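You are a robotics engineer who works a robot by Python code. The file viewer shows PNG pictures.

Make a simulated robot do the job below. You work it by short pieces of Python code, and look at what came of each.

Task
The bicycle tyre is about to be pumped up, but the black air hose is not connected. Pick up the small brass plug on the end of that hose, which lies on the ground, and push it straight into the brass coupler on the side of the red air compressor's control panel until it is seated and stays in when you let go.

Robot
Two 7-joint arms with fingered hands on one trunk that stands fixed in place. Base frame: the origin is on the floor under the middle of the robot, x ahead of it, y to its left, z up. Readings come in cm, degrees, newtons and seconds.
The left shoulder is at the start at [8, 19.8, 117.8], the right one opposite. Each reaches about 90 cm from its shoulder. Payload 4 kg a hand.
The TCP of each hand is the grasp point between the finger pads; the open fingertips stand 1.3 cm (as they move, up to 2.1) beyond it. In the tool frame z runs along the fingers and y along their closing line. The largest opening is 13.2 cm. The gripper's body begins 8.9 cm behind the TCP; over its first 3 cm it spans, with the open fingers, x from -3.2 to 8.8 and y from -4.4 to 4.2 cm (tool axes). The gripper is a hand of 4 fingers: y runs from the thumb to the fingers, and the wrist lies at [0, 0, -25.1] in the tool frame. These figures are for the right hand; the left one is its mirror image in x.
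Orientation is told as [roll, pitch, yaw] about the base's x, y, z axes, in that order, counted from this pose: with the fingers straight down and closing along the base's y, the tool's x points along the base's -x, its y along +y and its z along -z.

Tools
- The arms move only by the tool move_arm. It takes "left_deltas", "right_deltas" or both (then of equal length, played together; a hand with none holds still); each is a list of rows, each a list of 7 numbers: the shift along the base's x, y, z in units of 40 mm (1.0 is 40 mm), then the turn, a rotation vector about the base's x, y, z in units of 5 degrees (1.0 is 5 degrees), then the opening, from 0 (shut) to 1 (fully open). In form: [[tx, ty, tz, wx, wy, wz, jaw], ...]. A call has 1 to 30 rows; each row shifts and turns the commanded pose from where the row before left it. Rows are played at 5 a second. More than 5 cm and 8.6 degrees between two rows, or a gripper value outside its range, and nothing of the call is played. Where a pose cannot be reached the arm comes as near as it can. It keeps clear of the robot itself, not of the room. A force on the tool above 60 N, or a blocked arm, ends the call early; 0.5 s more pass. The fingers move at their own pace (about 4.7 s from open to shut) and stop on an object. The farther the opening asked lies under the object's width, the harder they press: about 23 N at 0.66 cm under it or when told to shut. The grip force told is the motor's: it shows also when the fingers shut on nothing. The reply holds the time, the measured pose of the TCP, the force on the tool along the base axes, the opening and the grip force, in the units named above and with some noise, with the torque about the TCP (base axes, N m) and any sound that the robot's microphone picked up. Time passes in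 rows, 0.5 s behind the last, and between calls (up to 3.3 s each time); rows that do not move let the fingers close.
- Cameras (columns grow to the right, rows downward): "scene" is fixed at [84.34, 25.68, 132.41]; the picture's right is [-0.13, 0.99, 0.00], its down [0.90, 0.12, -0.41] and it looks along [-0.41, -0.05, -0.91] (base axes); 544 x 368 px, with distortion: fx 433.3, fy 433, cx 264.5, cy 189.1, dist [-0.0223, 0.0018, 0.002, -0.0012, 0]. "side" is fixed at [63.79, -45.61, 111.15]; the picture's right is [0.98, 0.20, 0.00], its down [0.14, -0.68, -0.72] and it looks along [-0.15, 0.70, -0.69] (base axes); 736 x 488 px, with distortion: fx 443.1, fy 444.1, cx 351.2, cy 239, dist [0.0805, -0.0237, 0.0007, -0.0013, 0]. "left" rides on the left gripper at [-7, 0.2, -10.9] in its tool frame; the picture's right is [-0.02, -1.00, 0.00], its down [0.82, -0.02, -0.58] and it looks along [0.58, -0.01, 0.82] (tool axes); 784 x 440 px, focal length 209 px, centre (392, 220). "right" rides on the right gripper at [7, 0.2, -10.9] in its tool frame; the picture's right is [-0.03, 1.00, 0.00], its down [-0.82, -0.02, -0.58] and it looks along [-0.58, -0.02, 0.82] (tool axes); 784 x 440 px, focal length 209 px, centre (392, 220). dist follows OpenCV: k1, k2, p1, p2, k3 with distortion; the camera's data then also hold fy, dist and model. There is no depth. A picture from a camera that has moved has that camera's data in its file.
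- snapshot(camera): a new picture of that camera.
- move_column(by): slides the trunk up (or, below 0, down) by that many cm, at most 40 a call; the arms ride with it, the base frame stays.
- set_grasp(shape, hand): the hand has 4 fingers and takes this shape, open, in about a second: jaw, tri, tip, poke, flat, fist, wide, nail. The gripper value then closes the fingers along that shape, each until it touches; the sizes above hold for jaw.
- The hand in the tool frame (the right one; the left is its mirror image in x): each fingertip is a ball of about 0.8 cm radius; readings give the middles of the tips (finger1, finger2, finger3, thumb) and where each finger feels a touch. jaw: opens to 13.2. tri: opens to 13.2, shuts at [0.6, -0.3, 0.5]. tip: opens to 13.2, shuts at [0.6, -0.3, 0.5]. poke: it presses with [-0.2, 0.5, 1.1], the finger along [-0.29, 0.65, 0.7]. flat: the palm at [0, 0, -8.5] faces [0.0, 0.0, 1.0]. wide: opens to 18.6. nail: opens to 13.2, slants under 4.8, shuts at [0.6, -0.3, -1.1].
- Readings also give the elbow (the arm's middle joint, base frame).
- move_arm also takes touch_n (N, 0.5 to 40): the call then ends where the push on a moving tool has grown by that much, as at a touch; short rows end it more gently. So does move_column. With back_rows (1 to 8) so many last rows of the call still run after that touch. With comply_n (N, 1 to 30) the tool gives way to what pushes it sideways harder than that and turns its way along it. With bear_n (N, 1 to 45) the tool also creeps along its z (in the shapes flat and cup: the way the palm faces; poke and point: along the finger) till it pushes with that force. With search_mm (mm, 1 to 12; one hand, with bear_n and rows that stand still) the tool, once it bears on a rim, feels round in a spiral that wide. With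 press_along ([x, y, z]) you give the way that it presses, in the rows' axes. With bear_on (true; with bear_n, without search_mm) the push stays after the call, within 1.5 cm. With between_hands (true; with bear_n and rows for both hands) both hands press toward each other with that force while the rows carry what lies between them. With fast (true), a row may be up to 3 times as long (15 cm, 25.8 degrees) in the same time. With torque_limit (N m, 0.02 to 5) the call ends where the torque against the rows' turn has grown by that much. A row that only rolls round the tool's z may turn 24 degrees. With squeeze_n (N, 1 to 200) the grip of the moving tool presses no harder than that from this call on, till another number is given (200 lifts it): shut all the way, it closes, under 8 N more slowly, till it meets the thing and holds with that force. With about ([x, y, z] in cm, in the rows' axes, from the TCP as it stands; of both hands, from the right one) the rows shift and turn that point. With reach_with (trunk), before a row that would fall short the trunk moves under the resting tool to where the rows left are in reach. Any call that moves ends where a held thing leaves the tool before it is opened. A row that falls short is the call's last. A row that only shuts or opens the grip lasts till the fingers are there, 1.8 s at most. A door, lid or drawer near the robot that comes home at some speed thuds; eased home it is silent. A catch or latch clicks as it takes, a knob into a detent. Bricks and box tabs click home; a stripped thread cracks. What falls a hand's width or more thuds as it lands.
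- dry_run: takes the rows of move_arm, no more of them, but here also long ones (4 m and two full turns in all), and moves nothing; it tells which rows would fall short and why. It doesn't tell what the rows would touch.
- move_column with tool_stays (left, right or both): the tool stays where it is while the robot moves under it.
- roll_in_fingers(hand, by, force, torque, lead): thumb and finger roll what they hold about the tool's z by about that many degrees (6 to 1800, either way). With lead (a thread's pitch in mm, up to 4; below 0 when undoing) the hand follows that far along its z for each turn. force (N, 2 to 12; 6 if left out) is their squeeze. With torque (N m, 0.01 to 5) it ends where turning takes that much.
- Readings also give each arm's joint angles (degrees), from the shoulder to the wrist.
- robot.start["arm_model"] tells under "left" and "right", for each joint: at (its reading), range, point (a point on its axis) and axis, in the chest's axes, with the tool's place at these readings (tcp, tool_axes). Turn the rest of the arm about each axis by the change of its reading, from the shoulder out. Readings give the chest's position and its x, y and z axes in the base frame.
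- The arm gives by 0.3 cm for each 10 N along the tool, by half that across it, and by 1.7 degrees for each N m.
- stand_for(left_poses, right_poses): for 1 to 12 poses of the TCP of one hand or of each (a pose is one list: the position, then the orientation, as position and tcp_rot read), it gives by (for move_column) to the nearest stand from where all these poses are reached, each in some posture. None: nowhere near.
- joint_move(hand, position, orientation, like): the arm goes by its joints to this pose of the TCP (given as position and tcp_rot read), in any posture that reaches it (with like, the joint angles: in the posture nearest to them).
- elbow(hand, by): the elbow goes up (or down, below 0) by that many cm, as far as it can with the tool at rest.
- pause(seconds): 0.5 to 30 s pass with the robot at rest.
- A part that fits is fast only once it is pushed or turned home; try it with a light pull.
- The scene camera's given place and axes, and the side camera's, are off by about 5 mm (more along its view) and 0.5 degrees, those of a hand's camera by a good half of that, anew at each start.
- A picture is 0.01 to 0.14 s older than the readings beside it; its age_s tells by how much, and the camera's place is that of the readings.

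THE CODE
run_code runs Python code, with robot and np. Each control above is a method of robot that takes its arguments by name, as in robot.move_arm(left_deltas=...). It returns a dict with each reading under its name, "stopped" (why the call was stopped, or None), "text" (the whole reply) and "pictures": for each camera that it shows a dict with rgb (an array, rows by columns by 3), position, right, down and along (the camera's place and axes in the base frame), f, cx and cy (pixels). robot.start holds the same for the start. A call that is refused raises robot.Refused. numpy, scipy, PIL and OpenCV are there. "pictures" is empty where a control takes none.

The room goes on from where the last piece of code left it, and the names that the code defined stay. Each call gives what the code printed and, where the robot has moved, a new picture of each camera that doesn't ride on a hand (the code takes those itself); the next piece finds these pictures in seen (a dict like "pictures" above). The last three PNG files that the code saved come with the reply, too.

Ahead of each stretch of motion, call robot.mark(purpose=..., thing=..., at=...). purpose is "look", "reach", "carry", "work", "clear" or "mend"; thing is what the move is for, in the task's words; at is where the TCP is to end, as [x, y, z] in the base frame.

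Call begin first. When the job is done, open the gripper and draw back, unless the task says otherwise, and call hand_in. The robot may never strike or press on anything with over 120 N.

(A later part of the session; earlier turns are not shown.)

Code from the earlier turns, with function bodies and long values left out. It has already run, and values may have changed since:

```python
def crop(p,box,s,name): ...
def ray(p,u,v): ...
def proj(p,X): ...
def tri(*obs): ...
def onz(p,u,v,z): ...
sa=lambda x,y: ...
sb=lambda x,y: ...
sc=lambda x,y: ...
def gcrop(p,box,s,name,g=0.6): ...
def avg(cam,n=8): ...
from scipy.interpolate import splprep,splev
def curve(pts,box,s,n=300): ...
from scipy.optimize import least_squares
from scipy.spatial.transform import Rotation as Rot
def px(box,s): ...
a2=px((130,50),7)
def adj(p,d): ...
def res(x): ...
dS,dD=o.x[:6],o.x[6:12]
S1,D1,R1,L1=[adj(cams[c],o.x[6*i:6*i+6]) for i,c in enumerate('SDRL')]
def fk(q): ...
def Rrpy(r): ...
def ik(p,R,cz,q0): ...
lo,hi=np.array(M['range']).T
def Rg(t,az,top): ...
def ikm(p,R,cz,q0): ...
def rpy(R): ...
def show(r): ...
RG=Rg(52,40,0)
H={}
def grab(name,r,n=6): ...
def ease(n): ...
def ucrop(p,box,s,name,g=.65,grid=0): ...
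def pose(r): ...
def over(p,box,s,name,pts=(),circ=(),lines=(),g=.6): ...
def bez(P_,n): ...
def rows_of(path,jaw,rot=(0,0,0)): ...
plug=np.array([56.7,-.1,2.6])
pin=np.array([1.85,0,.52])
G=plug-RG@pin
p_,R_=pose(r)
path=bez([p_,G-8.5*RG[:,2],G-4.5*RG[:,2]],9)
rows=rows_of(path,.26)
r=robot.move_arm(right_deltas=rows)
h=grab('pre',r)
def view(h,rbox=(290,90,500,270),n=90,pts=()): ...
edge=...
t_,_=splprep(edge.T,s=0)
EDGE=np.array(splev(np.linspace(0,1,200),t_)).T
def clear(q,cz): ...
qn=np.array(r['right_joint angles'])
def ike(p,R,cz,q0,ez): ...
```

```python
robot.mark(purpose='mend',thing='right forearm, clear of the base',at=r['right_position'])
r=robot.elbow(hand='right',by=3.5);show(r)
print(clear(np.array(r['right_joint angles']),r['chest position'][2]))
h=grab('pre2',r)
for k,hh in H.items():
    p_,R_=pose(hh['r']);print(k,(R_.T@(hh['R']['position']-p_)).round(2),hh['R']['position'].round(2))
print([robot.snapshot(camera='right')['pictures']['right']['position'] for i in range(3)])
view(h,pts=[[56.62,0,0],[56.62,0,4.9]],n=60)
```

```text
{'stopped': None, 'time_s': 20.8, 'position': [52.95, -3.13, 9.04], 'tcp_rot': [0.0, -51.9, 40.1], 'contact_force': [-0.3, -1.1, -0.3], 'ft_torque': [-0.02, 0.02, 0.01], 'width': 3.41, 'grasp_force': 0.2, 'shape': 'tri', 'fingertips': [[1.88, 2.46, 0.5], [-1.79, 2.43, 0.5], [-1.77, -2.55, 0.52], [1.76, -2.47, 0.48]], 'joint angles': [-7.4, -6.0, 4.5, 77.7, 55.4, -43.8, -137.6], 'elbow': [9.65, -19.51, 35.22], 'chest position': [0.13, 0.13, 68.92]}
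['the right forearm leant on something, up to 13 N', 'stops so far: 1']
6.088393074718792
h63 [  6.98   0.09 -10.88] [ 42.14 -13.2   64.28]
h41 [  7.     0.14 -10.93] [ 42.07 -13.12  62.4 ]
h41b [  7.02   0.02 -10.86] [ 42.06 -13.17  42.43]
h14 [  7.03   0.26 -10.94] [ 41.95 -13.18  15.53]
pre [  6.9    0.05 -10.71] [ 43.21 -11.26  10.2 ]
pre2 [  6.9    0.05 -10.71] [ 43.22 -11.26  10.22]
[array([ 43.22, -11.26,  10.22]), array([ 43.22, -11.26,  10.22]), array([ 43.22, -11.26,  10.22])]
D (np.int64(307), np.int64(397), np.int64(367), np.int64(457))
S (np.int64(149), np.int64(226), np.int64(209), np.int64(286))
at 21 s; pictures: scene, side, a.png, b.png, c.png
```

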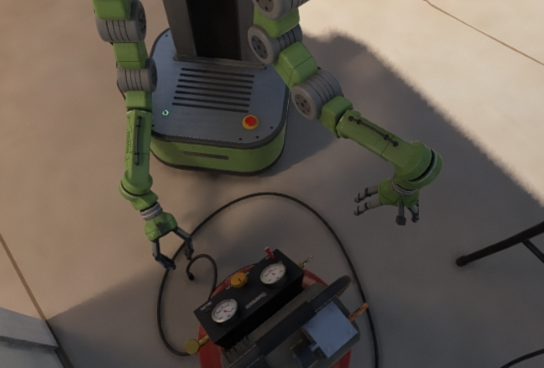

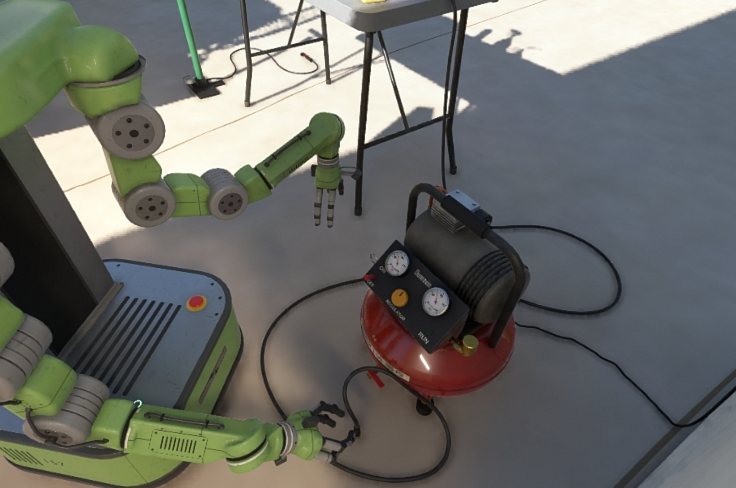

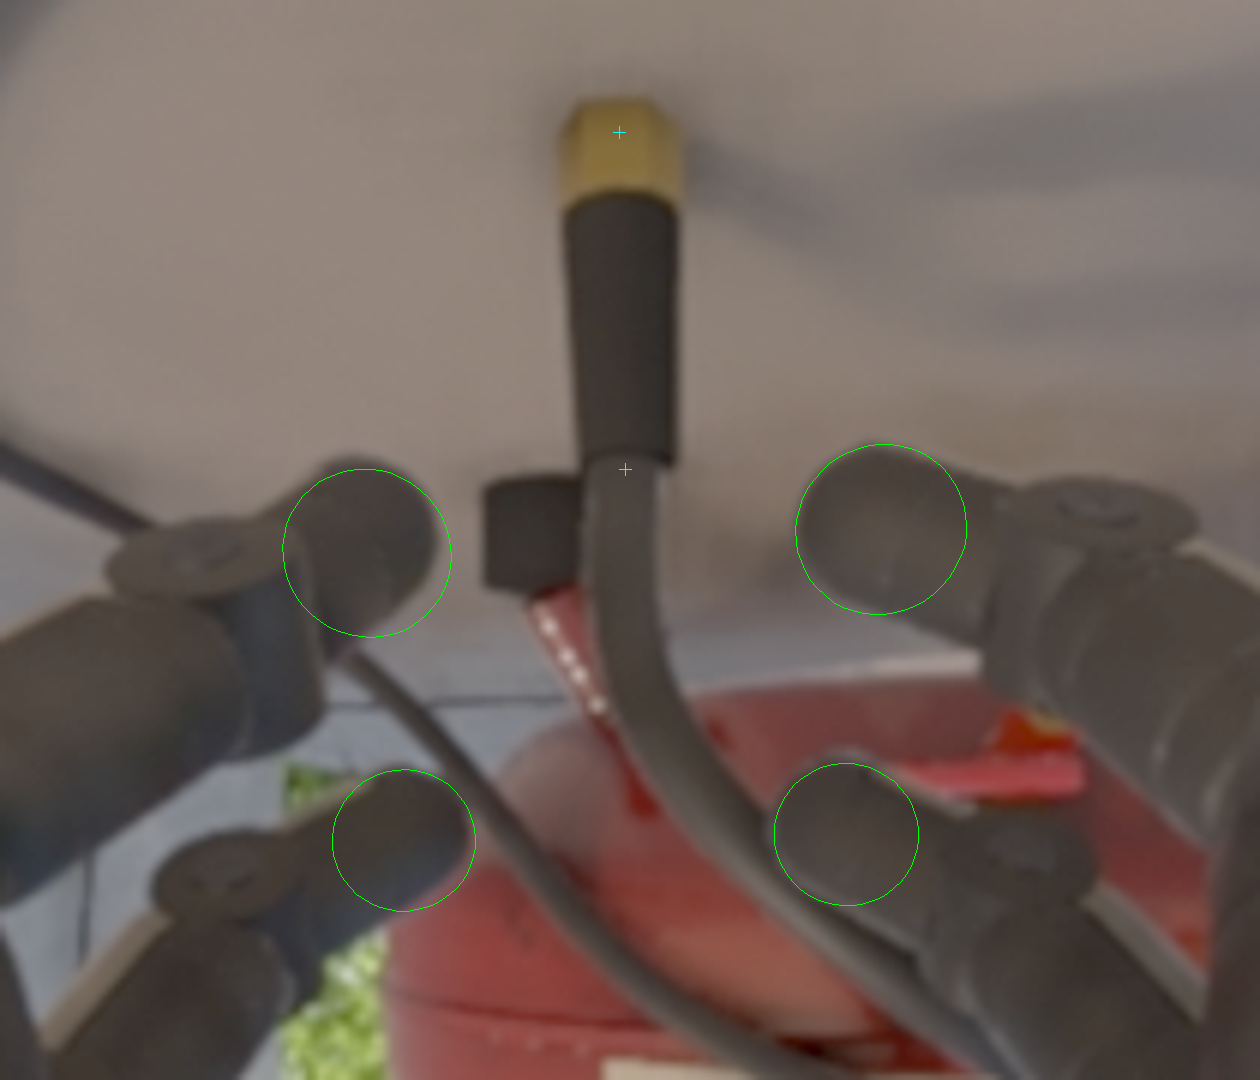

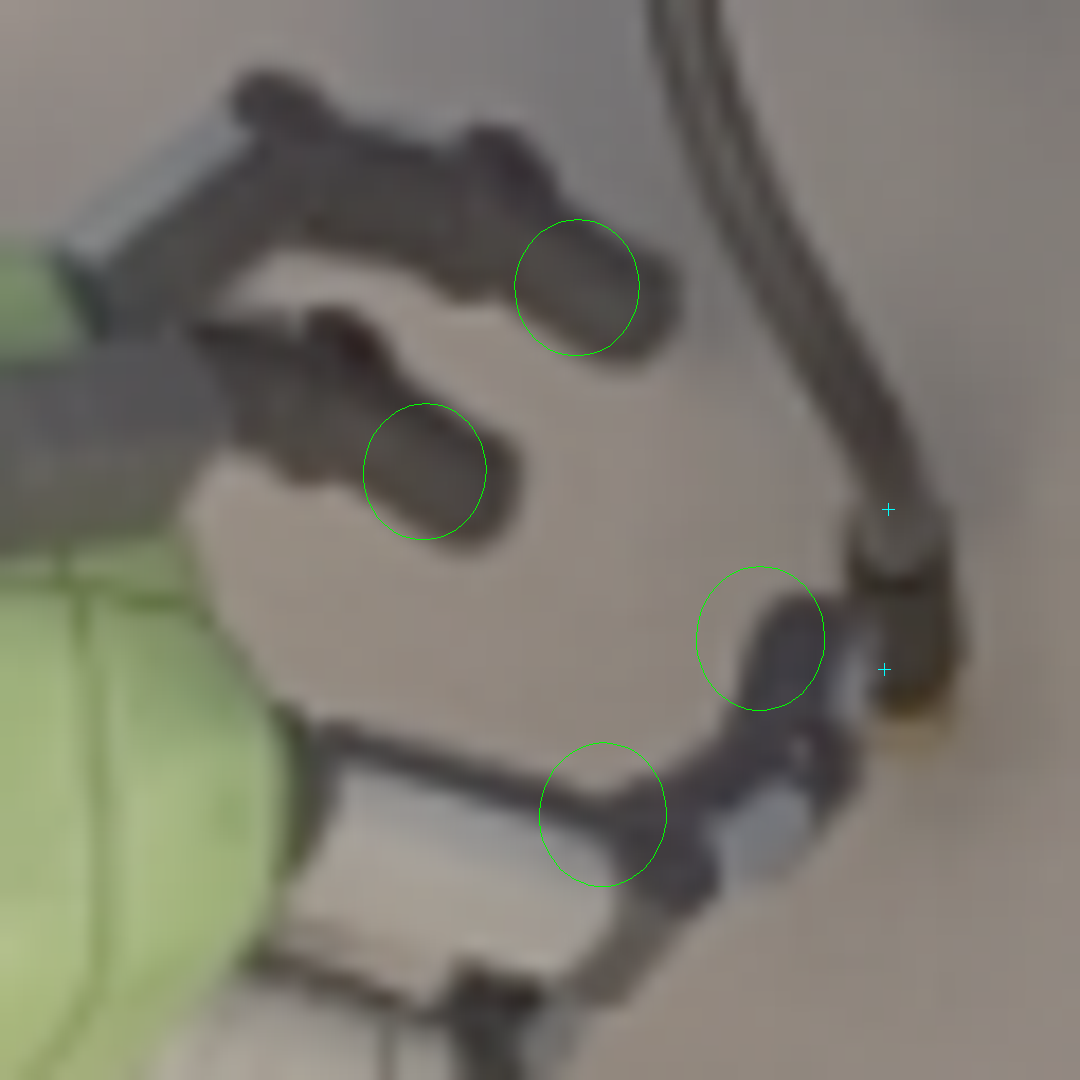

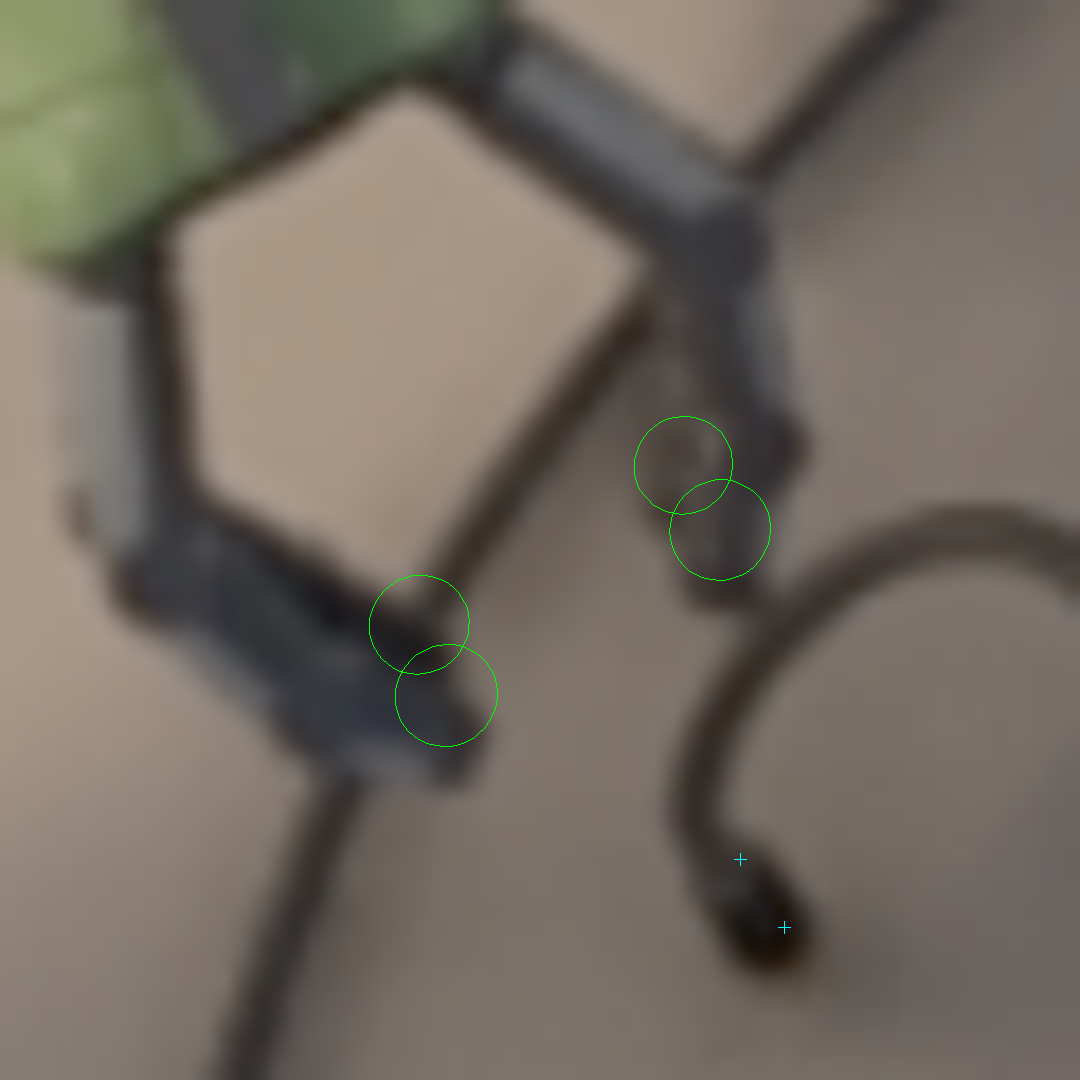

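```python
ay=np.array([-np.sin(np.radians(40)),np.cos(np.radians(40)),0])
p_,R_=pose(r)
rows=rows_of(bez([p_,p_+[0,0,.8]],4),.26,ay*6)
print(robot.dry_run(right_deltas=rows)['text'])
robot.mark(purpose='mend',thing='right forearm, clear of the base',at=(p_+[0,0,.8]).round(1).tolist())
r=robot.move_arm(right_deltas=rows);show(r)
print(clear(np.array(r['right_joint angles']),r['chest position'][2]))
```

```text
every row is in reach
right fingertips at the last pose, as now bent (base frame): [[50.9, -1.8, 8.1], [52.9, -0.2, 10.7], [56.0, -4.0, 10.7], [54.1, -5.6, 8.1]]
{'stopped': None, 'time_s': 22.7, 'position': [53.18, -3.0, 9.97], 'tcp_rot': [0.2, -46.2, 39.9], 'contact_force': [-0.7, 0.4, 0.7], 'ft_torque': [0.01, 0.01, -0.01], 'width': 3.41, 'grasp_force': 0.0, 'shape': 'tri', 'fingertips': [[1.88, 2.46, 0.5], [-1.79, 2.43, 0.5], [-1.77, -2.55, 0.52], [1.76, -2.47, 0.48]], 'joint angles': [-9.0, -6.9, 8.2, 79.8, 46.1, -51.5, -123.5], 'elbow': [10.0, -19.5, 35.43], "right joints allow a turn about the tool's z of": [330.0, -50.0], 'chest position': [0.15, 0.11, 68.92]}
["right joints allow a turn about the tool's z of: [330.0, -50.0]", 'the right forearm leant on something, up to 12 N', 'stops so far: 1']
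7.633059474270328
at 23 s; pictures: scene, side
```

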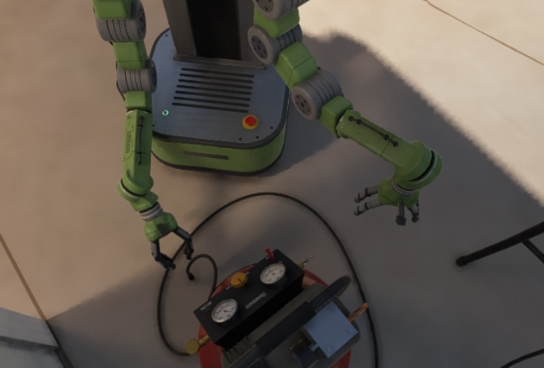

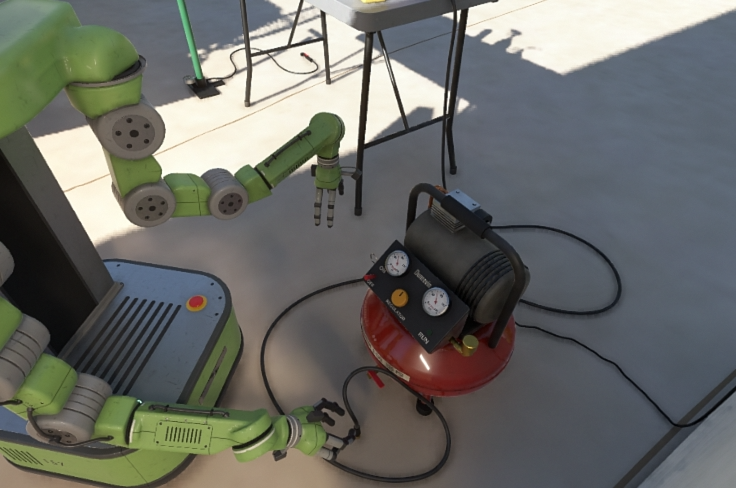

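```python
r=robot.elbow(hand='right',by=3.5);show(r)
print(clear(np.array(r['right_joint angles']),r['chest position'][2]))
h=grab('pre3',r)
p_,R_=pose(r);print((R_.T@(h['R']['position']-p_)).round(2))
view(h,rbox=(290,70,500,270),pts=[[56.62,0,0],[56.62,0,4.9]],n=60)
```

```text
{'stopped': None, 'time_s': 23.7, 'position': [53.19, -3.0, 9.98], 'tcp_rot': [0.2, -46.2, 39.9], 'contact_force': [-0.4, -0.2, 0.0], 'ft_torque': [0.01, 0.0, -0.01], 'width': 3.41, 'grasp_force': 0.1, 'shape': 'tri', 'fingertips': [[1.88, 2.46, 0.5], [-1.79, 2.43, 0.5], [-1.77, -2.55, 0.52], [1.76, -2.47, 0.48]], 'joint angles': [-9.0, -6.8, 8.2, 79.8, 46.1, -51.5, -123.5], 'elbow': [10.0, -19.5, 35.43], 'chest position': [0.15, 0.11, 68.92]}
['stops so far: 1']
7.6782205528587335
[  7.09   0.13 -10.86]
D (np.int64(308), np.int64(394), np.int64(368), np.int64(454))
S (np.int64(149), np.int64(226), np.int64(209), np.int64(286))
at 24 s; pictures: scene, side, a.png, b.png, c.png
```

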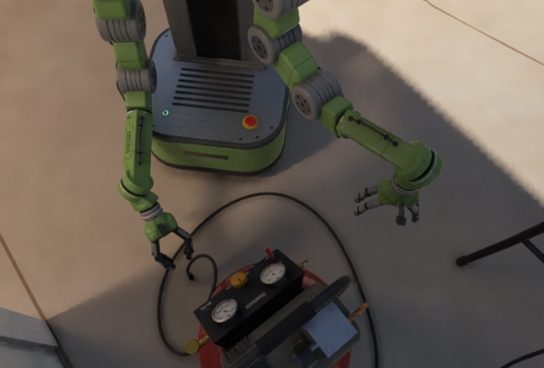

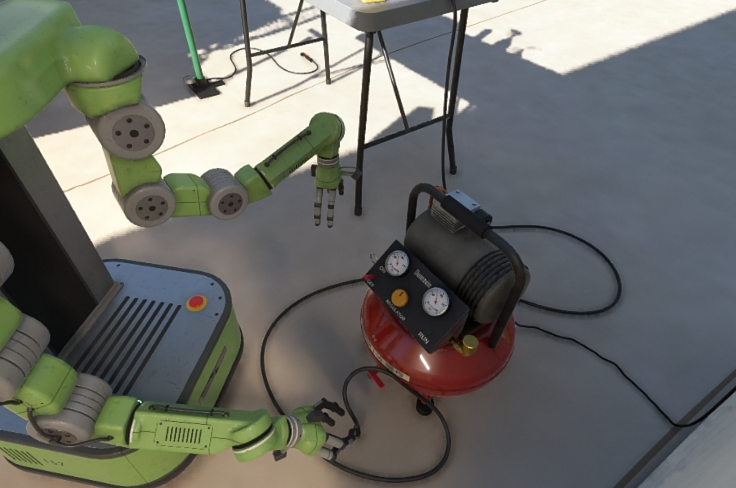

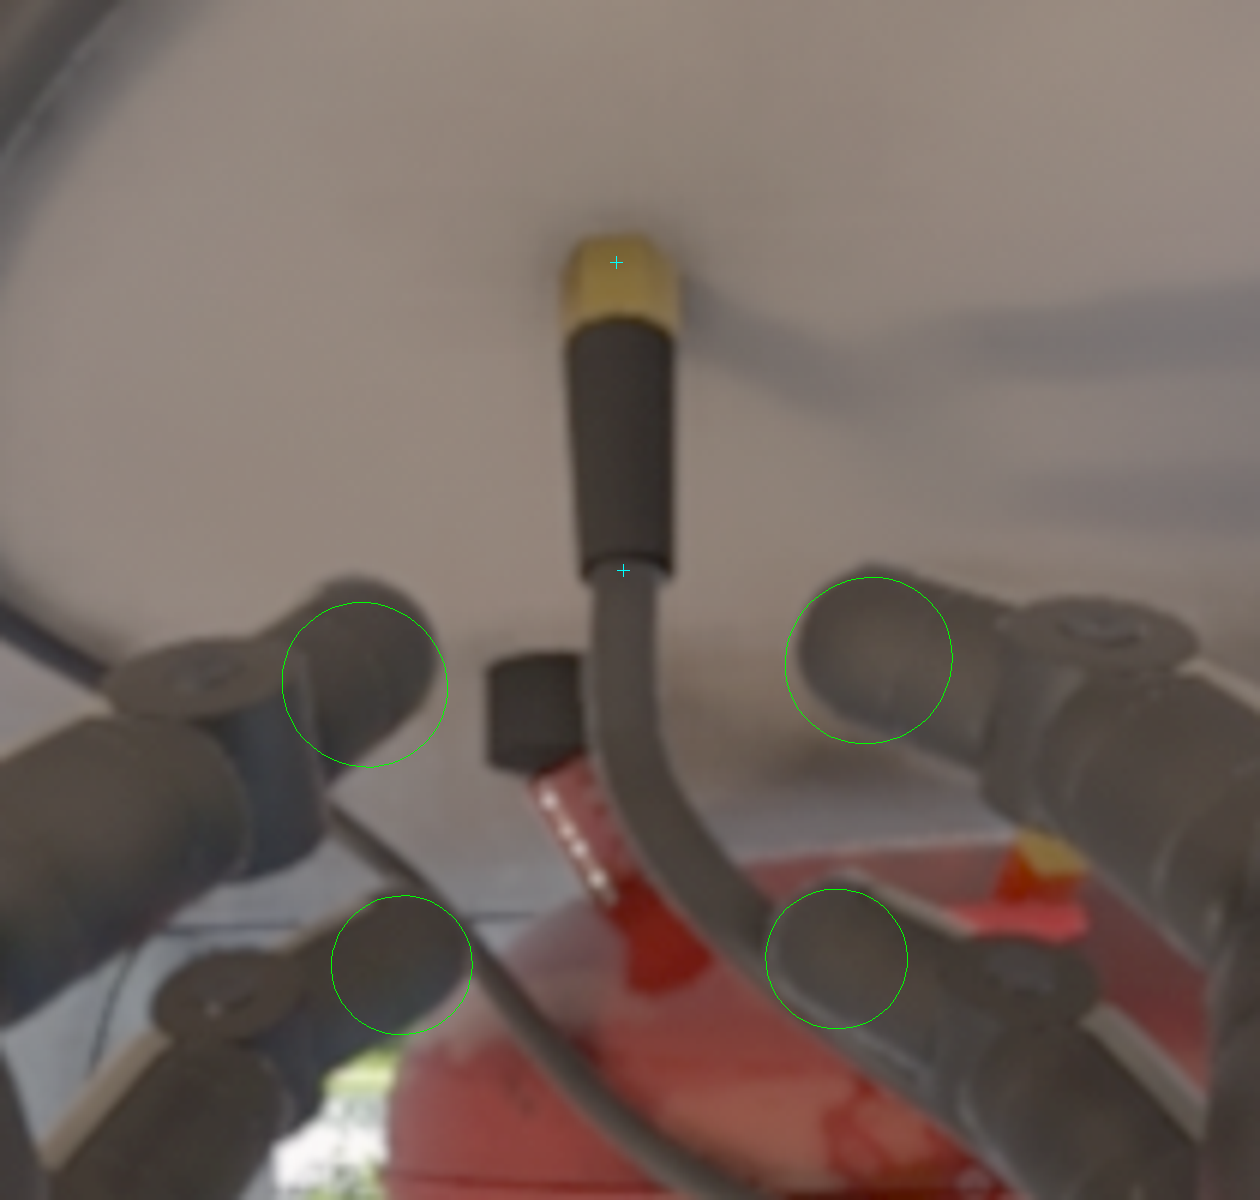

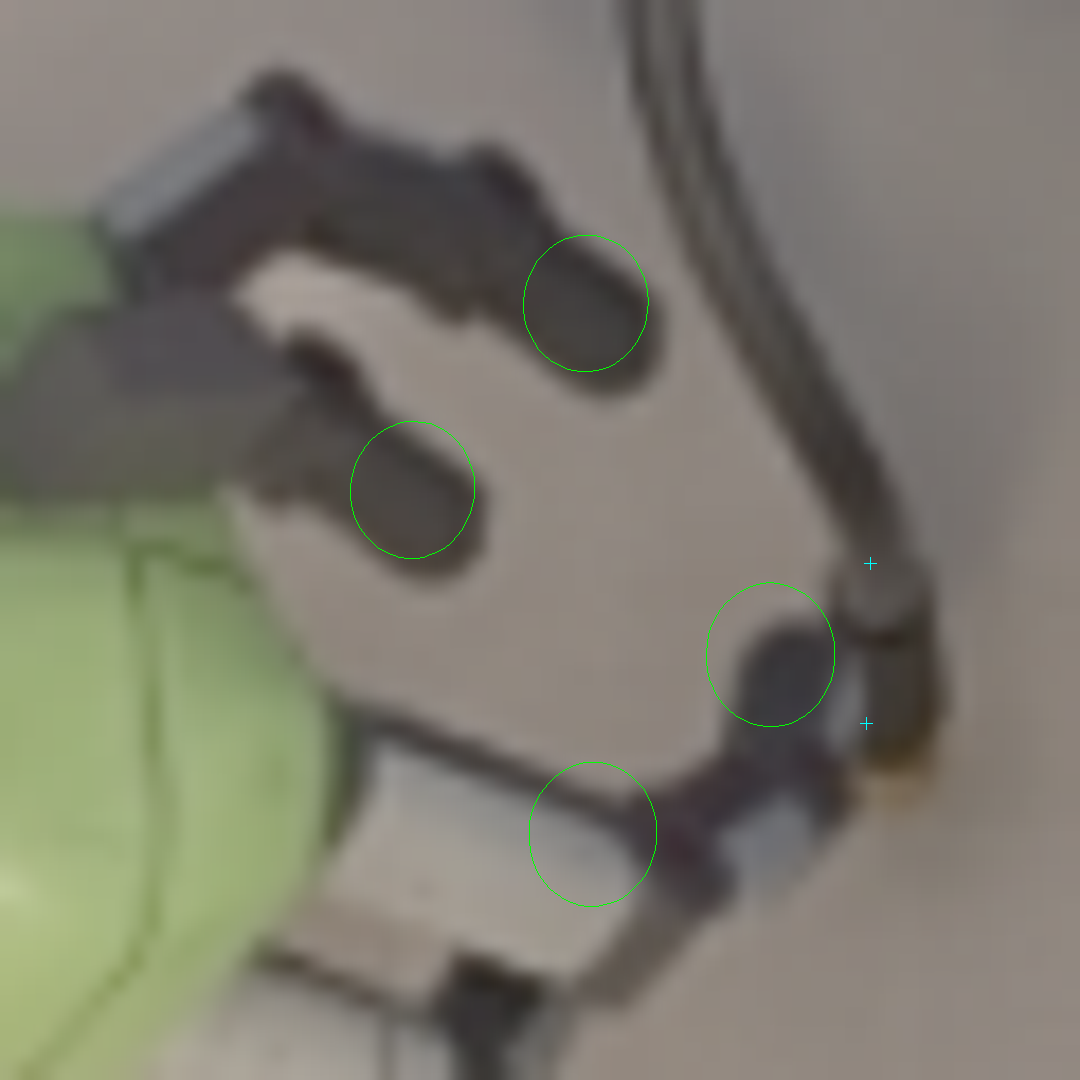

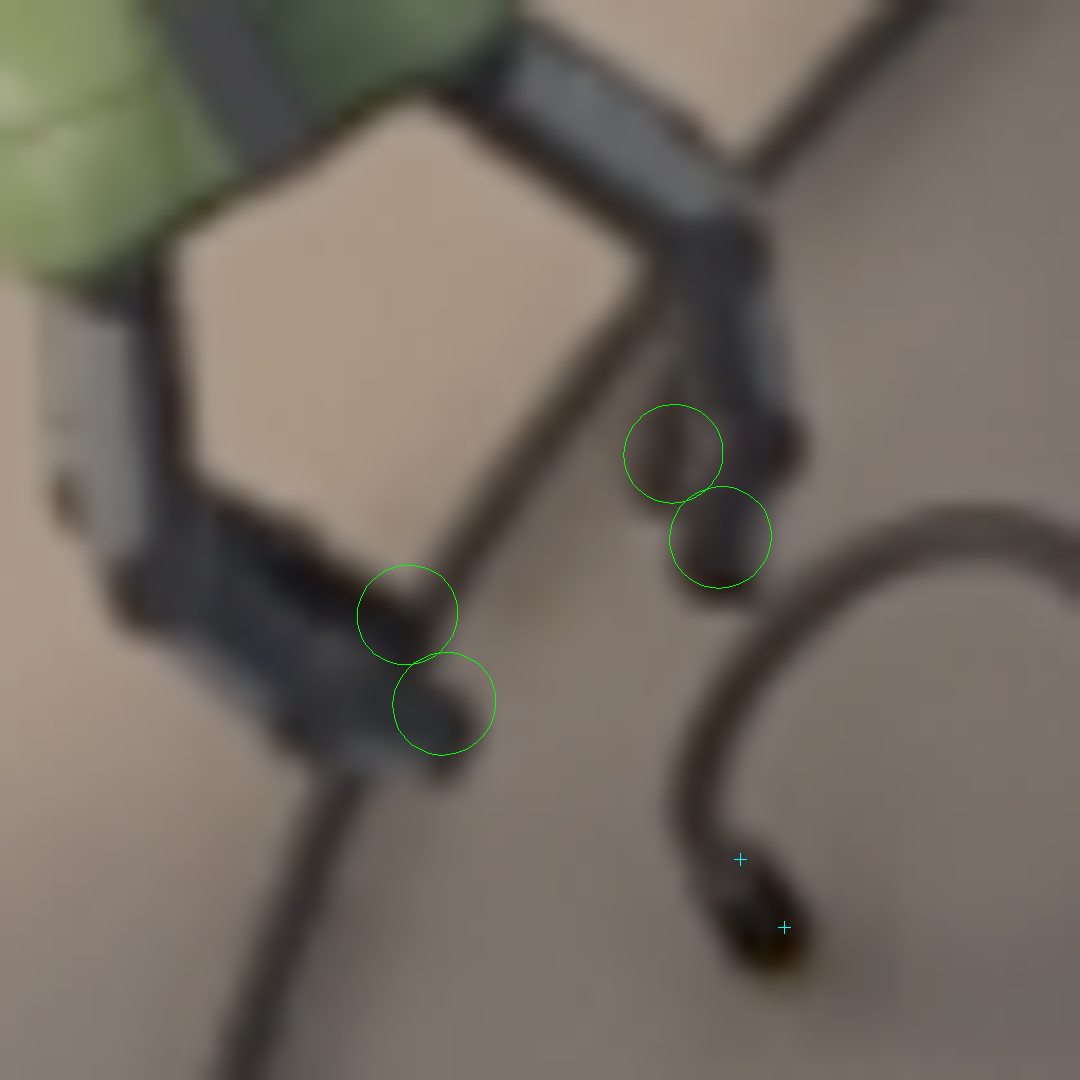

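```python
print(r['text'])
RG=Rg(46,40,0);plug=np.array([56.62,0,2.6]);pin=np.array([1.83,0,.52]);G=plug-RG@pin
E0=EDGE.copy();EB=np.array([[23.6,y,24.8] for y in np.linspace(-22.7,0,60)])
def cl2(q,cz=68.9):
    global EDGE
    EDGE=E0;a=clear(q,cz);EDGE=EB;b=clear(q,cz);EDGE=E0;return round(a,1),round(b,1)
print('contact',cl2(np.array(H['pre']['r']['right_joint angles'])))
q=np.array(r['right_joint angles']);p_,R_=pose(r)
for s in np.linspace(0,1,6):
    p=p_*(1-s)+G*s
    q,e=ik(p,RG,68.9,q);q2,e2=ike(p,RG,68.9,q,34);print(p.round(1),q.round(),cl2(q),cl2(q2))
print(RG.T@(G-p_))
```

```text
time_s: 23.7
left_position: [37.9, 51.85, 27.77]
left_tcp_rot: [0.0, 0.1, 0.0]
left_contact_force: [0.5, -0.3, 0.6]
left_ft_torque: [-0.09, 0.01, 0.0]
left_width: 13.19
left_grasp_force: 0.0
left_shape: jaw
left_fingertips: [[-1.74, 7.4, 0.48], [1.82, 7.32, 0.51], [1.85, -7.47, 0.46], [-1.77, -7.45, 0.49]]
left_joint angles: [47.0, -6.2, 61.6, 55.4, 56.8, -143.8, 99.8]
left_elbow: [17.51, 29.89, 45.63]
right_position: [53.19, -3.0, 9.98]
right_tcp_rot: [0.2, -46.2, 39.9]
right_contact_force: [-0.4, -0.2, 0.0]
right_ft_torque: [0.01, 0.0, -0.01]
right_width: 3.41
right_grasp_force: 0.1
right_shape: tri
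right_fingertips: [[1.88, 2.46, 0.5], [-1.79, 2.43, 0.5], [-1.77, -2.55, 0.52], [1.76, -2.47, 0.48]]
right_joint angles: [-9.0, -6.8, 8.2, 79.8, 46.1, -51.5, -123.5]
right_elbow: [10.0, -19.5, 35.43]
trunk travel left (down, up): [-9.8, 74.2]
chest position: [0.15, 0.11, 68.92]
chest axes: [[1.0, 0.0, -0.0015], [0.0, 1.0, -0.0009], [0.0015, 0.0009, 1.0]]
stops so far: 1
contact (np.float64(6.1), np.float64(4.9))
[53.2 -3.  10. ] [  -9.   -6.    8.   80.   45.  -52. -123.] (np.float64(7.7), np.float64(6.8)) (np.float64(7.4), np.float64(6.5))
[54.  -2.3  8.8] [ -10.   -4.    7.   76.   45.  -49. -124.] (np.float64(7.5), np.float64(6.5)) (np.float64(7.2), np.float64(6.2))
[54.8 -1.6  7.7] [ -11.   -0.    5.   72.   45.  -46. -126.] (np.float64(7.4), np.float64(6.4)) (np.float64(7.1), np.float64(6.1))
[55.7 -0.9  6.6] [ -12.    3.    4.   67.   45.  -42. -128.] (np.float64(7.4), np.float64(6.5)) (np.float64(7.1), np.float64(6.2))
[56.5 -0.1  5.4] [ -13.    7.    2.   63.   46.  -39. -130.] (np.float64(7.6), np.float64(6.7)) (np.float64(7.3), np.float64(6.4))
[57.3  0.6  4.3] [ -14.   11.   -0.   57.   48.  -36. -134.] (np.float64(8.0), np.float64(7.2)) (np.float64(7.7), np.float64(6.9))
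[0.31393694 0.09337183 7.88381557]
at 24 s; pictures: none, as the robot has not moved
```

```python
hose=np.array([[56.9,-.4,5],[56.5,-.4,7.5],[55.9,0,8.8],[55.1,.4,9.8],[54.4,1,10.6],[53.8,1.7,11.2],[53.4,2.4,12],[53.1,3.3,12.8],[53,4.3,13.4],[53.1,5.3,13.9],[53.5,6.2,14.4]])+[-.28,.4,-.1]
t_,_=splprep(hose.T,s=.02);HO=np.array(splev(np.linspace(0,1,80),t_)).T
def finger(w,x,sg):
    y=w/2+.8
    pts=np.array([[x,2.9,-8.6],[x,4.6+.25*y,-4.1],[x,1.6+.85*y,-1.2],[x,y,.5]])*[1,sg,1]
    return np.vstack([a+np.linspace(0,1,10)[:,None]*(b-a) for a,b in zip(pts[:-1],pts[1:])])
def hclear(p,R,w):
    F=p+finger(w,-1.8,1)@R.T;rad=np.linspace(1.15,.8,30)
    return round((np.linalg.norm(F[:,None]-HO[None],axis=2).min(1)-rad).min()-.46,2)
over(h['R'],(290,70,560,330),4,'a.png',lines=[HO,p_+finger(3.4,-1.8,1)@R_.T])
over(adj(h['S'],dS),(149,226,209,286),16,'b.png',lines=[HO,p_+finger(3.4,-1.8,1)@R_.T])
for off in(0,.8):
  for w in(3.4,5.3):
    path=bez([p_,G-5.5*RG[:,2]+off*RG[:,0],G],10)
    print(off,w,[float(hclear(p,RG,w)) for p in path])
  q=np.array(r['right_joint angles']);print([float(cl2(ik(p,RG,68.9,q)[0])[0]) for p in path])
print(hclear(G,RG,1.4),hclear(G,RG,0))
```

```text
0 3.4 [0.74, 0.65, 0.37, -0.01, -0.27, 0.02, 0.47, 0.83, 0.55, 0.37, 0.31]
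0 5.3 [0.65, 0.57, 0.36, 0.15, 0.19, 0.57, 0.83, 0.93, 0.62, 0.43, 0.35]
[7.7, 7.7, 7.6, 7.5, 7.4, 7.3, 7.3, 7.5, 7.7, 7.9, 8.0]
0.8 3.4 [0.74, 0.67, 0.47, 0.21, 0.06, 0.26, 0.76, 1.03, 0.68, 0.41, 0.31]
0.8 5.3 [0.65, 0.6, 0.49, 0.39, 0.49, 0.87, 1.12, 1.16, 0.75, 0.47, 0.35]
[7.7, 7.7, 7.6, 7.4, 7.2, 7.1, 7.2, 7.3, 7.6, 7.9, 8.0]
0.27 0.23
at 24 s; pictures: a.png, b.png
```

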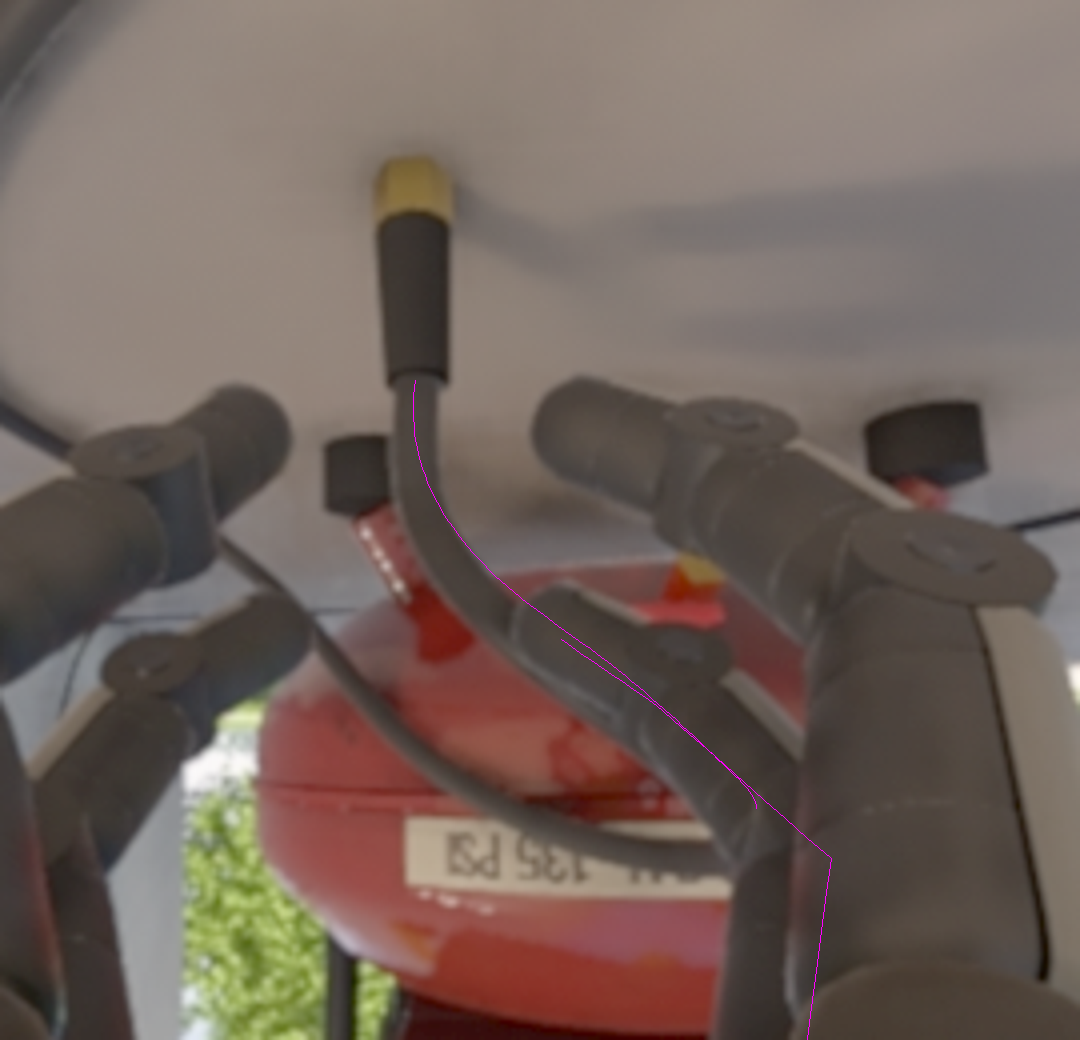

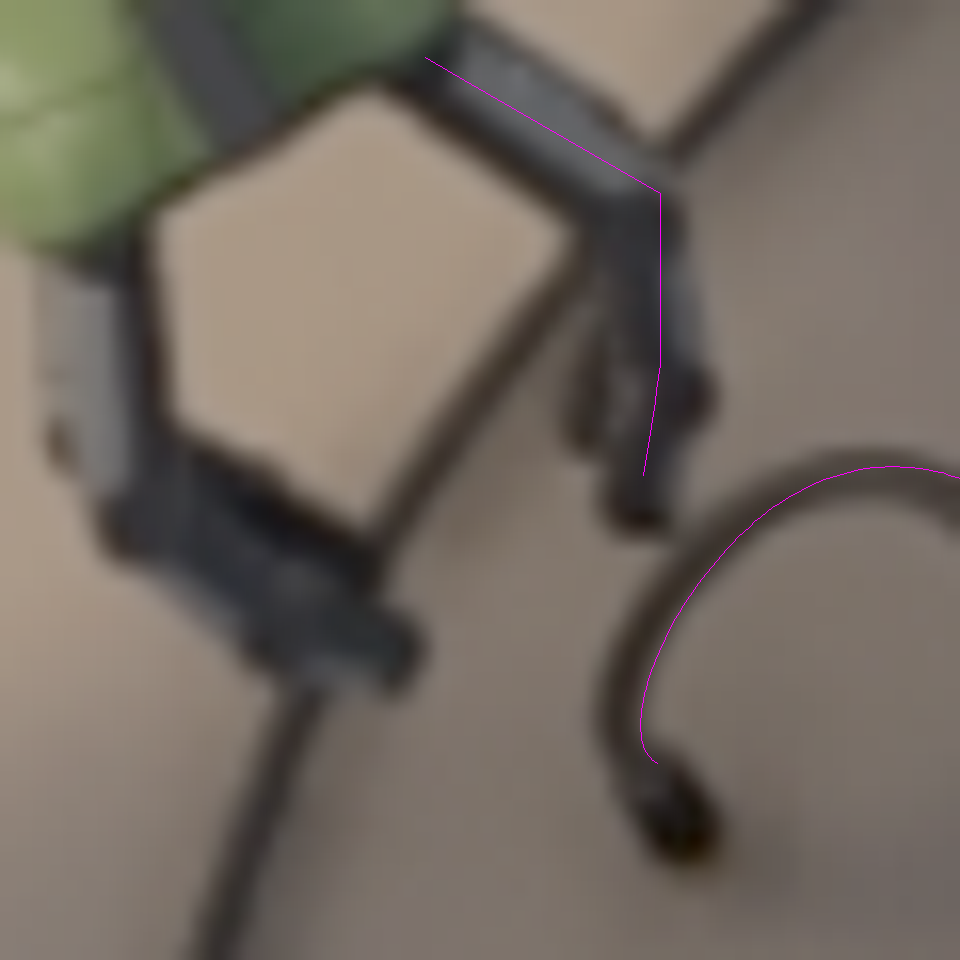

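```python
CO=np.array([7.0,.14,-10.87])
def tcp(h):
    p_,R_=pose(h['r']);return (p_+2*(h['R']['position']-R_@CO))/3
p0=tcp(h)
path=bez([p0,G-6*RG[:,2]+1.0*RG[:,0]+.9*RG[:,1],G],12)
print([float(hclear(p,RG,3.4)) for p in path]);print([float(cl2(ik(p,RG,68.9,q)[0])[0]) for p in path])
robot.mark(purpose='reach',thing='brass plug on the air hose',at=G.round(1).tolist())
r=robot.move_arm(right_deltas=rows_of(path,.26));show(r)
h=grab('at',r);p_,R_=pose(r);print((R_.T@(h['R']['position']-p_)).round(2),tcp(h),G,cl2(np.array(r['right_joint angles'])))
view(h,rbox=(290,110,500,290),pts=[[56.62,0,0],[56.62,0,2.6],[56.62,0,4.9]],n=60)
```

```text
[0.78, 0.74, 0.63, 0.49, 0.37, 0.36, 0.57, 0.94, 1.16, 1.05, 0.68, 0.41, 0.31]
[7.7, 7.7, 7.6, 7.4, 7.2, 7.1, 7.0, 7.0, 7.1, 7.3, 7.6, 7.9, 8.0]
{'stopped': None, 'time_s': 26.6, 'position': [57.37, 0.41, 4.07], 'tcp_rot': [0.2, -46.2, 39.9], 'contact_force': [0.4, -0.6, -0.5], 'ft_torque': [-0.01, -0.01, 0.0], 'width': 3.41, 'grasp_force': 0.2, 'shape': 'tri', 'fingertips': [[1.88, 2.46, 0.5], [-1.79, 2.43, 0.5], [-1.77, -2.55, 0.52], [1.76, -2.47, 0.48]], 'joint angles': [-13.5, 10.4, -0.3, 57.7, 48.6, -35.6, -135.1], 'elbow': [17.15, -17.55, 36.44], "right joints allow a turn about the tool's z of": [340.0, -30.0], 'chest position': [0.16, 0.12, 68.92]}
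["right joints allow a turn about the tool's z of: [340.0, -30.0]", 'stops so far: 1']
[  6.93   0.31 -10.9 ] [57.3109563   0.51149436  4.11562193] [57.30727065  0.57668855  4.27761419] (np.float64(7.9), np.float64(7.1))
D (np.int64(329), np.int64(395), np.int64(389), np.int64(455))
S (np.int64(160), np.int64(246), np.int64(220), np.int64(306))
at 27 s; pictures: scene, side, a.png, b.png, c.png
```

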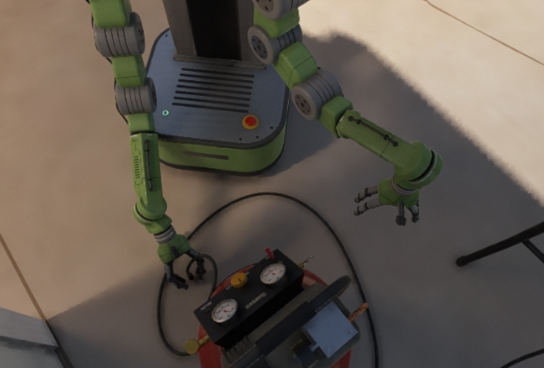

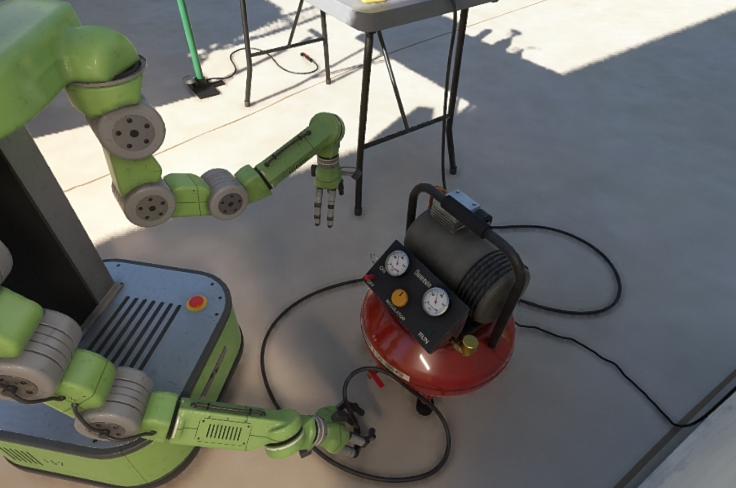

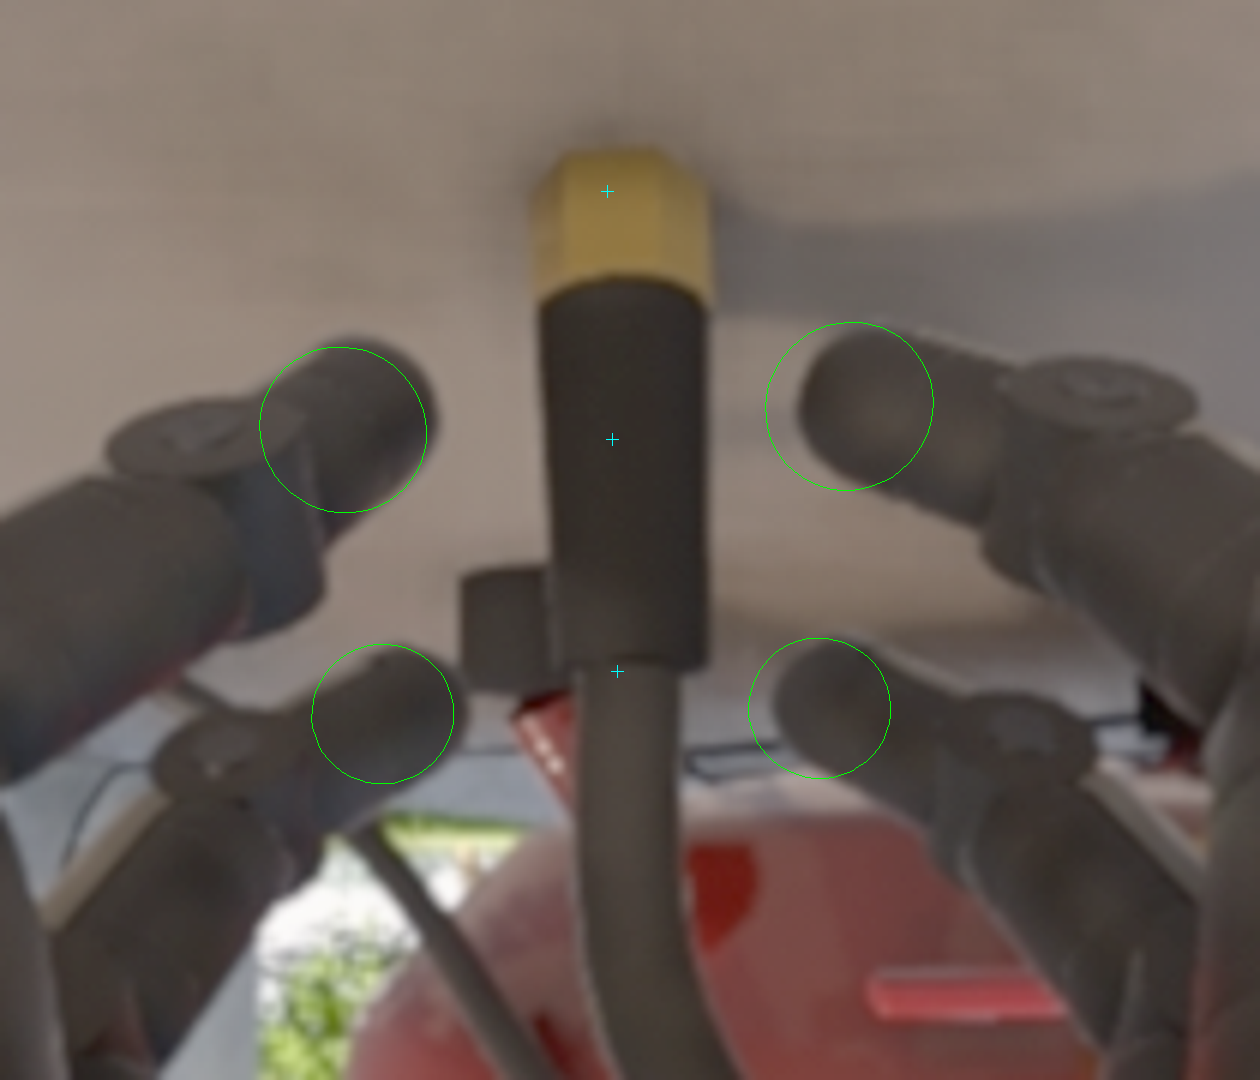

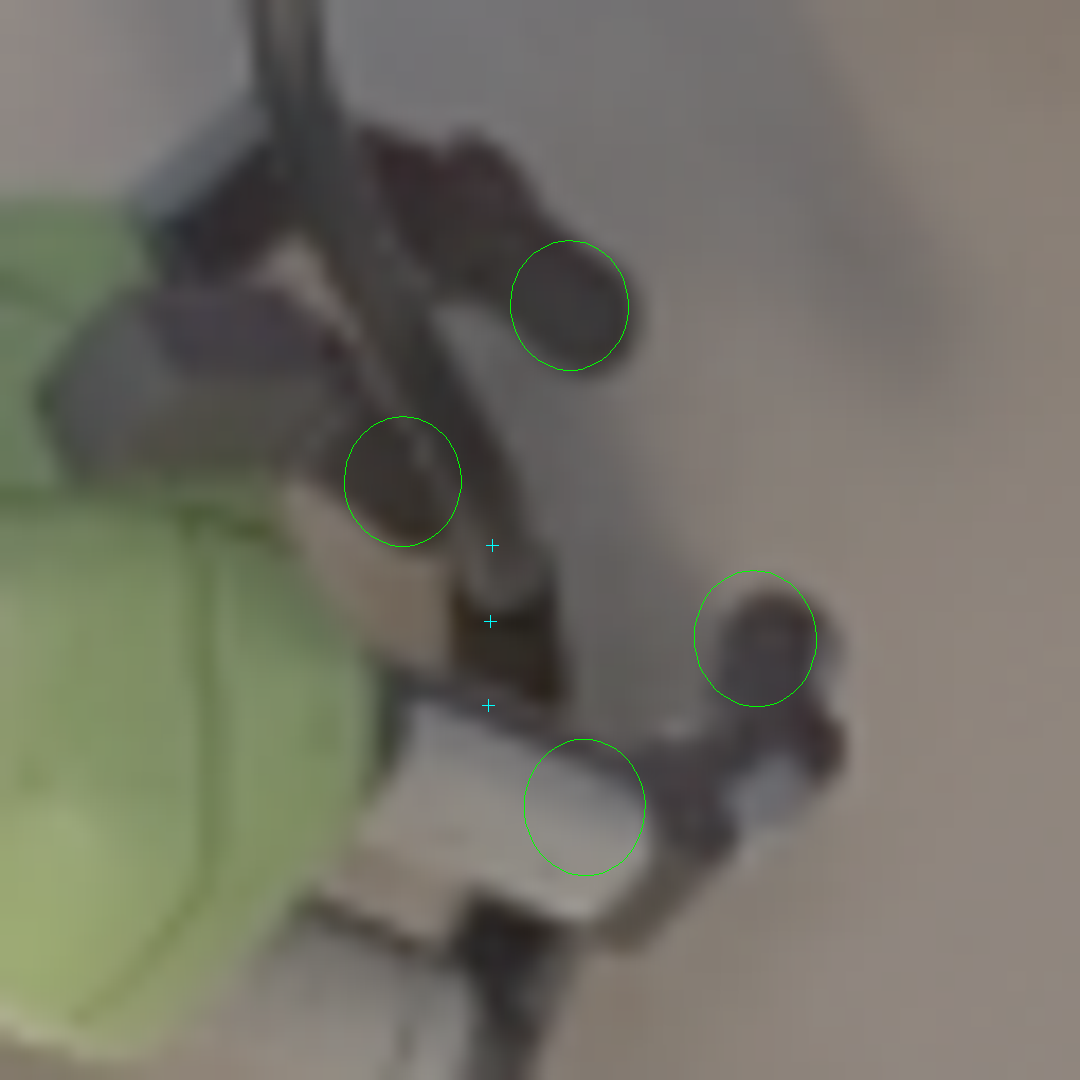

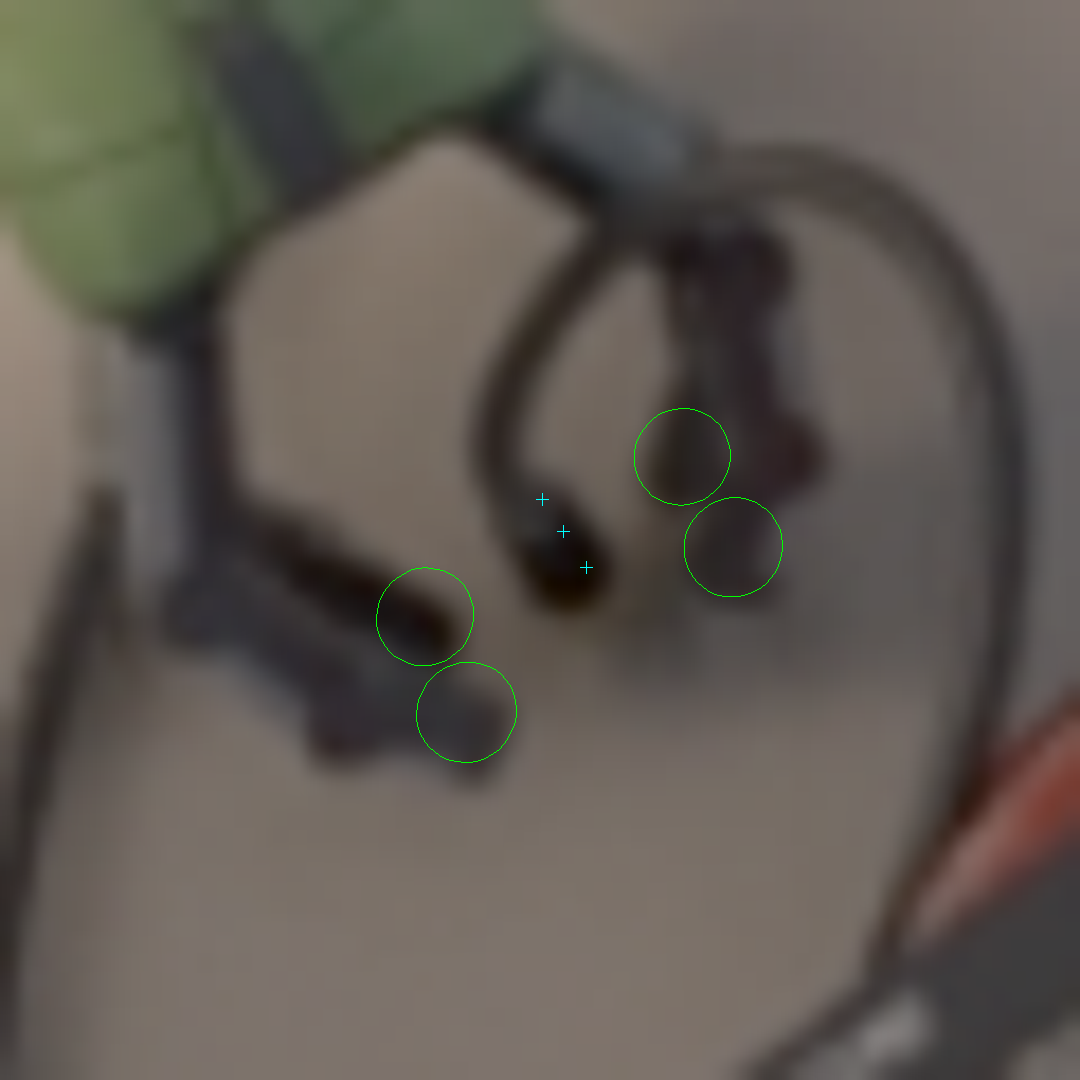

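```python
r=robot.move_arm(right_deltas=[[0,0,0,0,0,0,j] for j in(.2,.14,.08,0,0)]);show(r)
h=grab('shut',r)
view(h,rbox=(290,110,500,290),pts=[[56.62,0,0],[56.62,0,2.6],[56.62,0,4.9]],n=60)
```

```text
{'stopped': None, 'time_s': 28.5, 'position': [57.36, 0.41, 4.06], 'tcp_rot': [0.2, -46.2, 39.9], 'contact_force': [0.7, 0.2, -0.4], 'mean force': [-0.16, -0.2, 0.12], 'ft_torque': [-0.02, 0.0, 0.03], 'width': 1.55, 'grasp_force': 23.0, 'shape': 'tri', 'fingertips': [[1.74, 1.18, 0.3], [-1.8, 0.48, 0.09], [-1.87, -0.53, 0.1], [1.82, -1.44, 0.39]], 'touch': [[1.86, 0.74, 0.29], None, None, [1.72, -0.96, 0.42]], 'joint angles': [-13.5, 10.3, -0.3, 57.7, 48.5, -35.6, -135.1], 'elbow': [17.15, -17.55, 36.44], "right joints allow a turn about the tool's z of": [340.0, -30.0], 'chest position': [0.17, 0.12, 68.92]}
["right joints allow a turn about the tool's z of: [340.0, -30.0]", 'stops so far: 1']
D (np.int64(329), np.int64(395), np.int64(389), np.int64(455))
S (np.int64(160), np.int64(246), np.int64(220), np.int64(306))
at 29 s; pictures: scene, side, a.png, b.png, c.png
```

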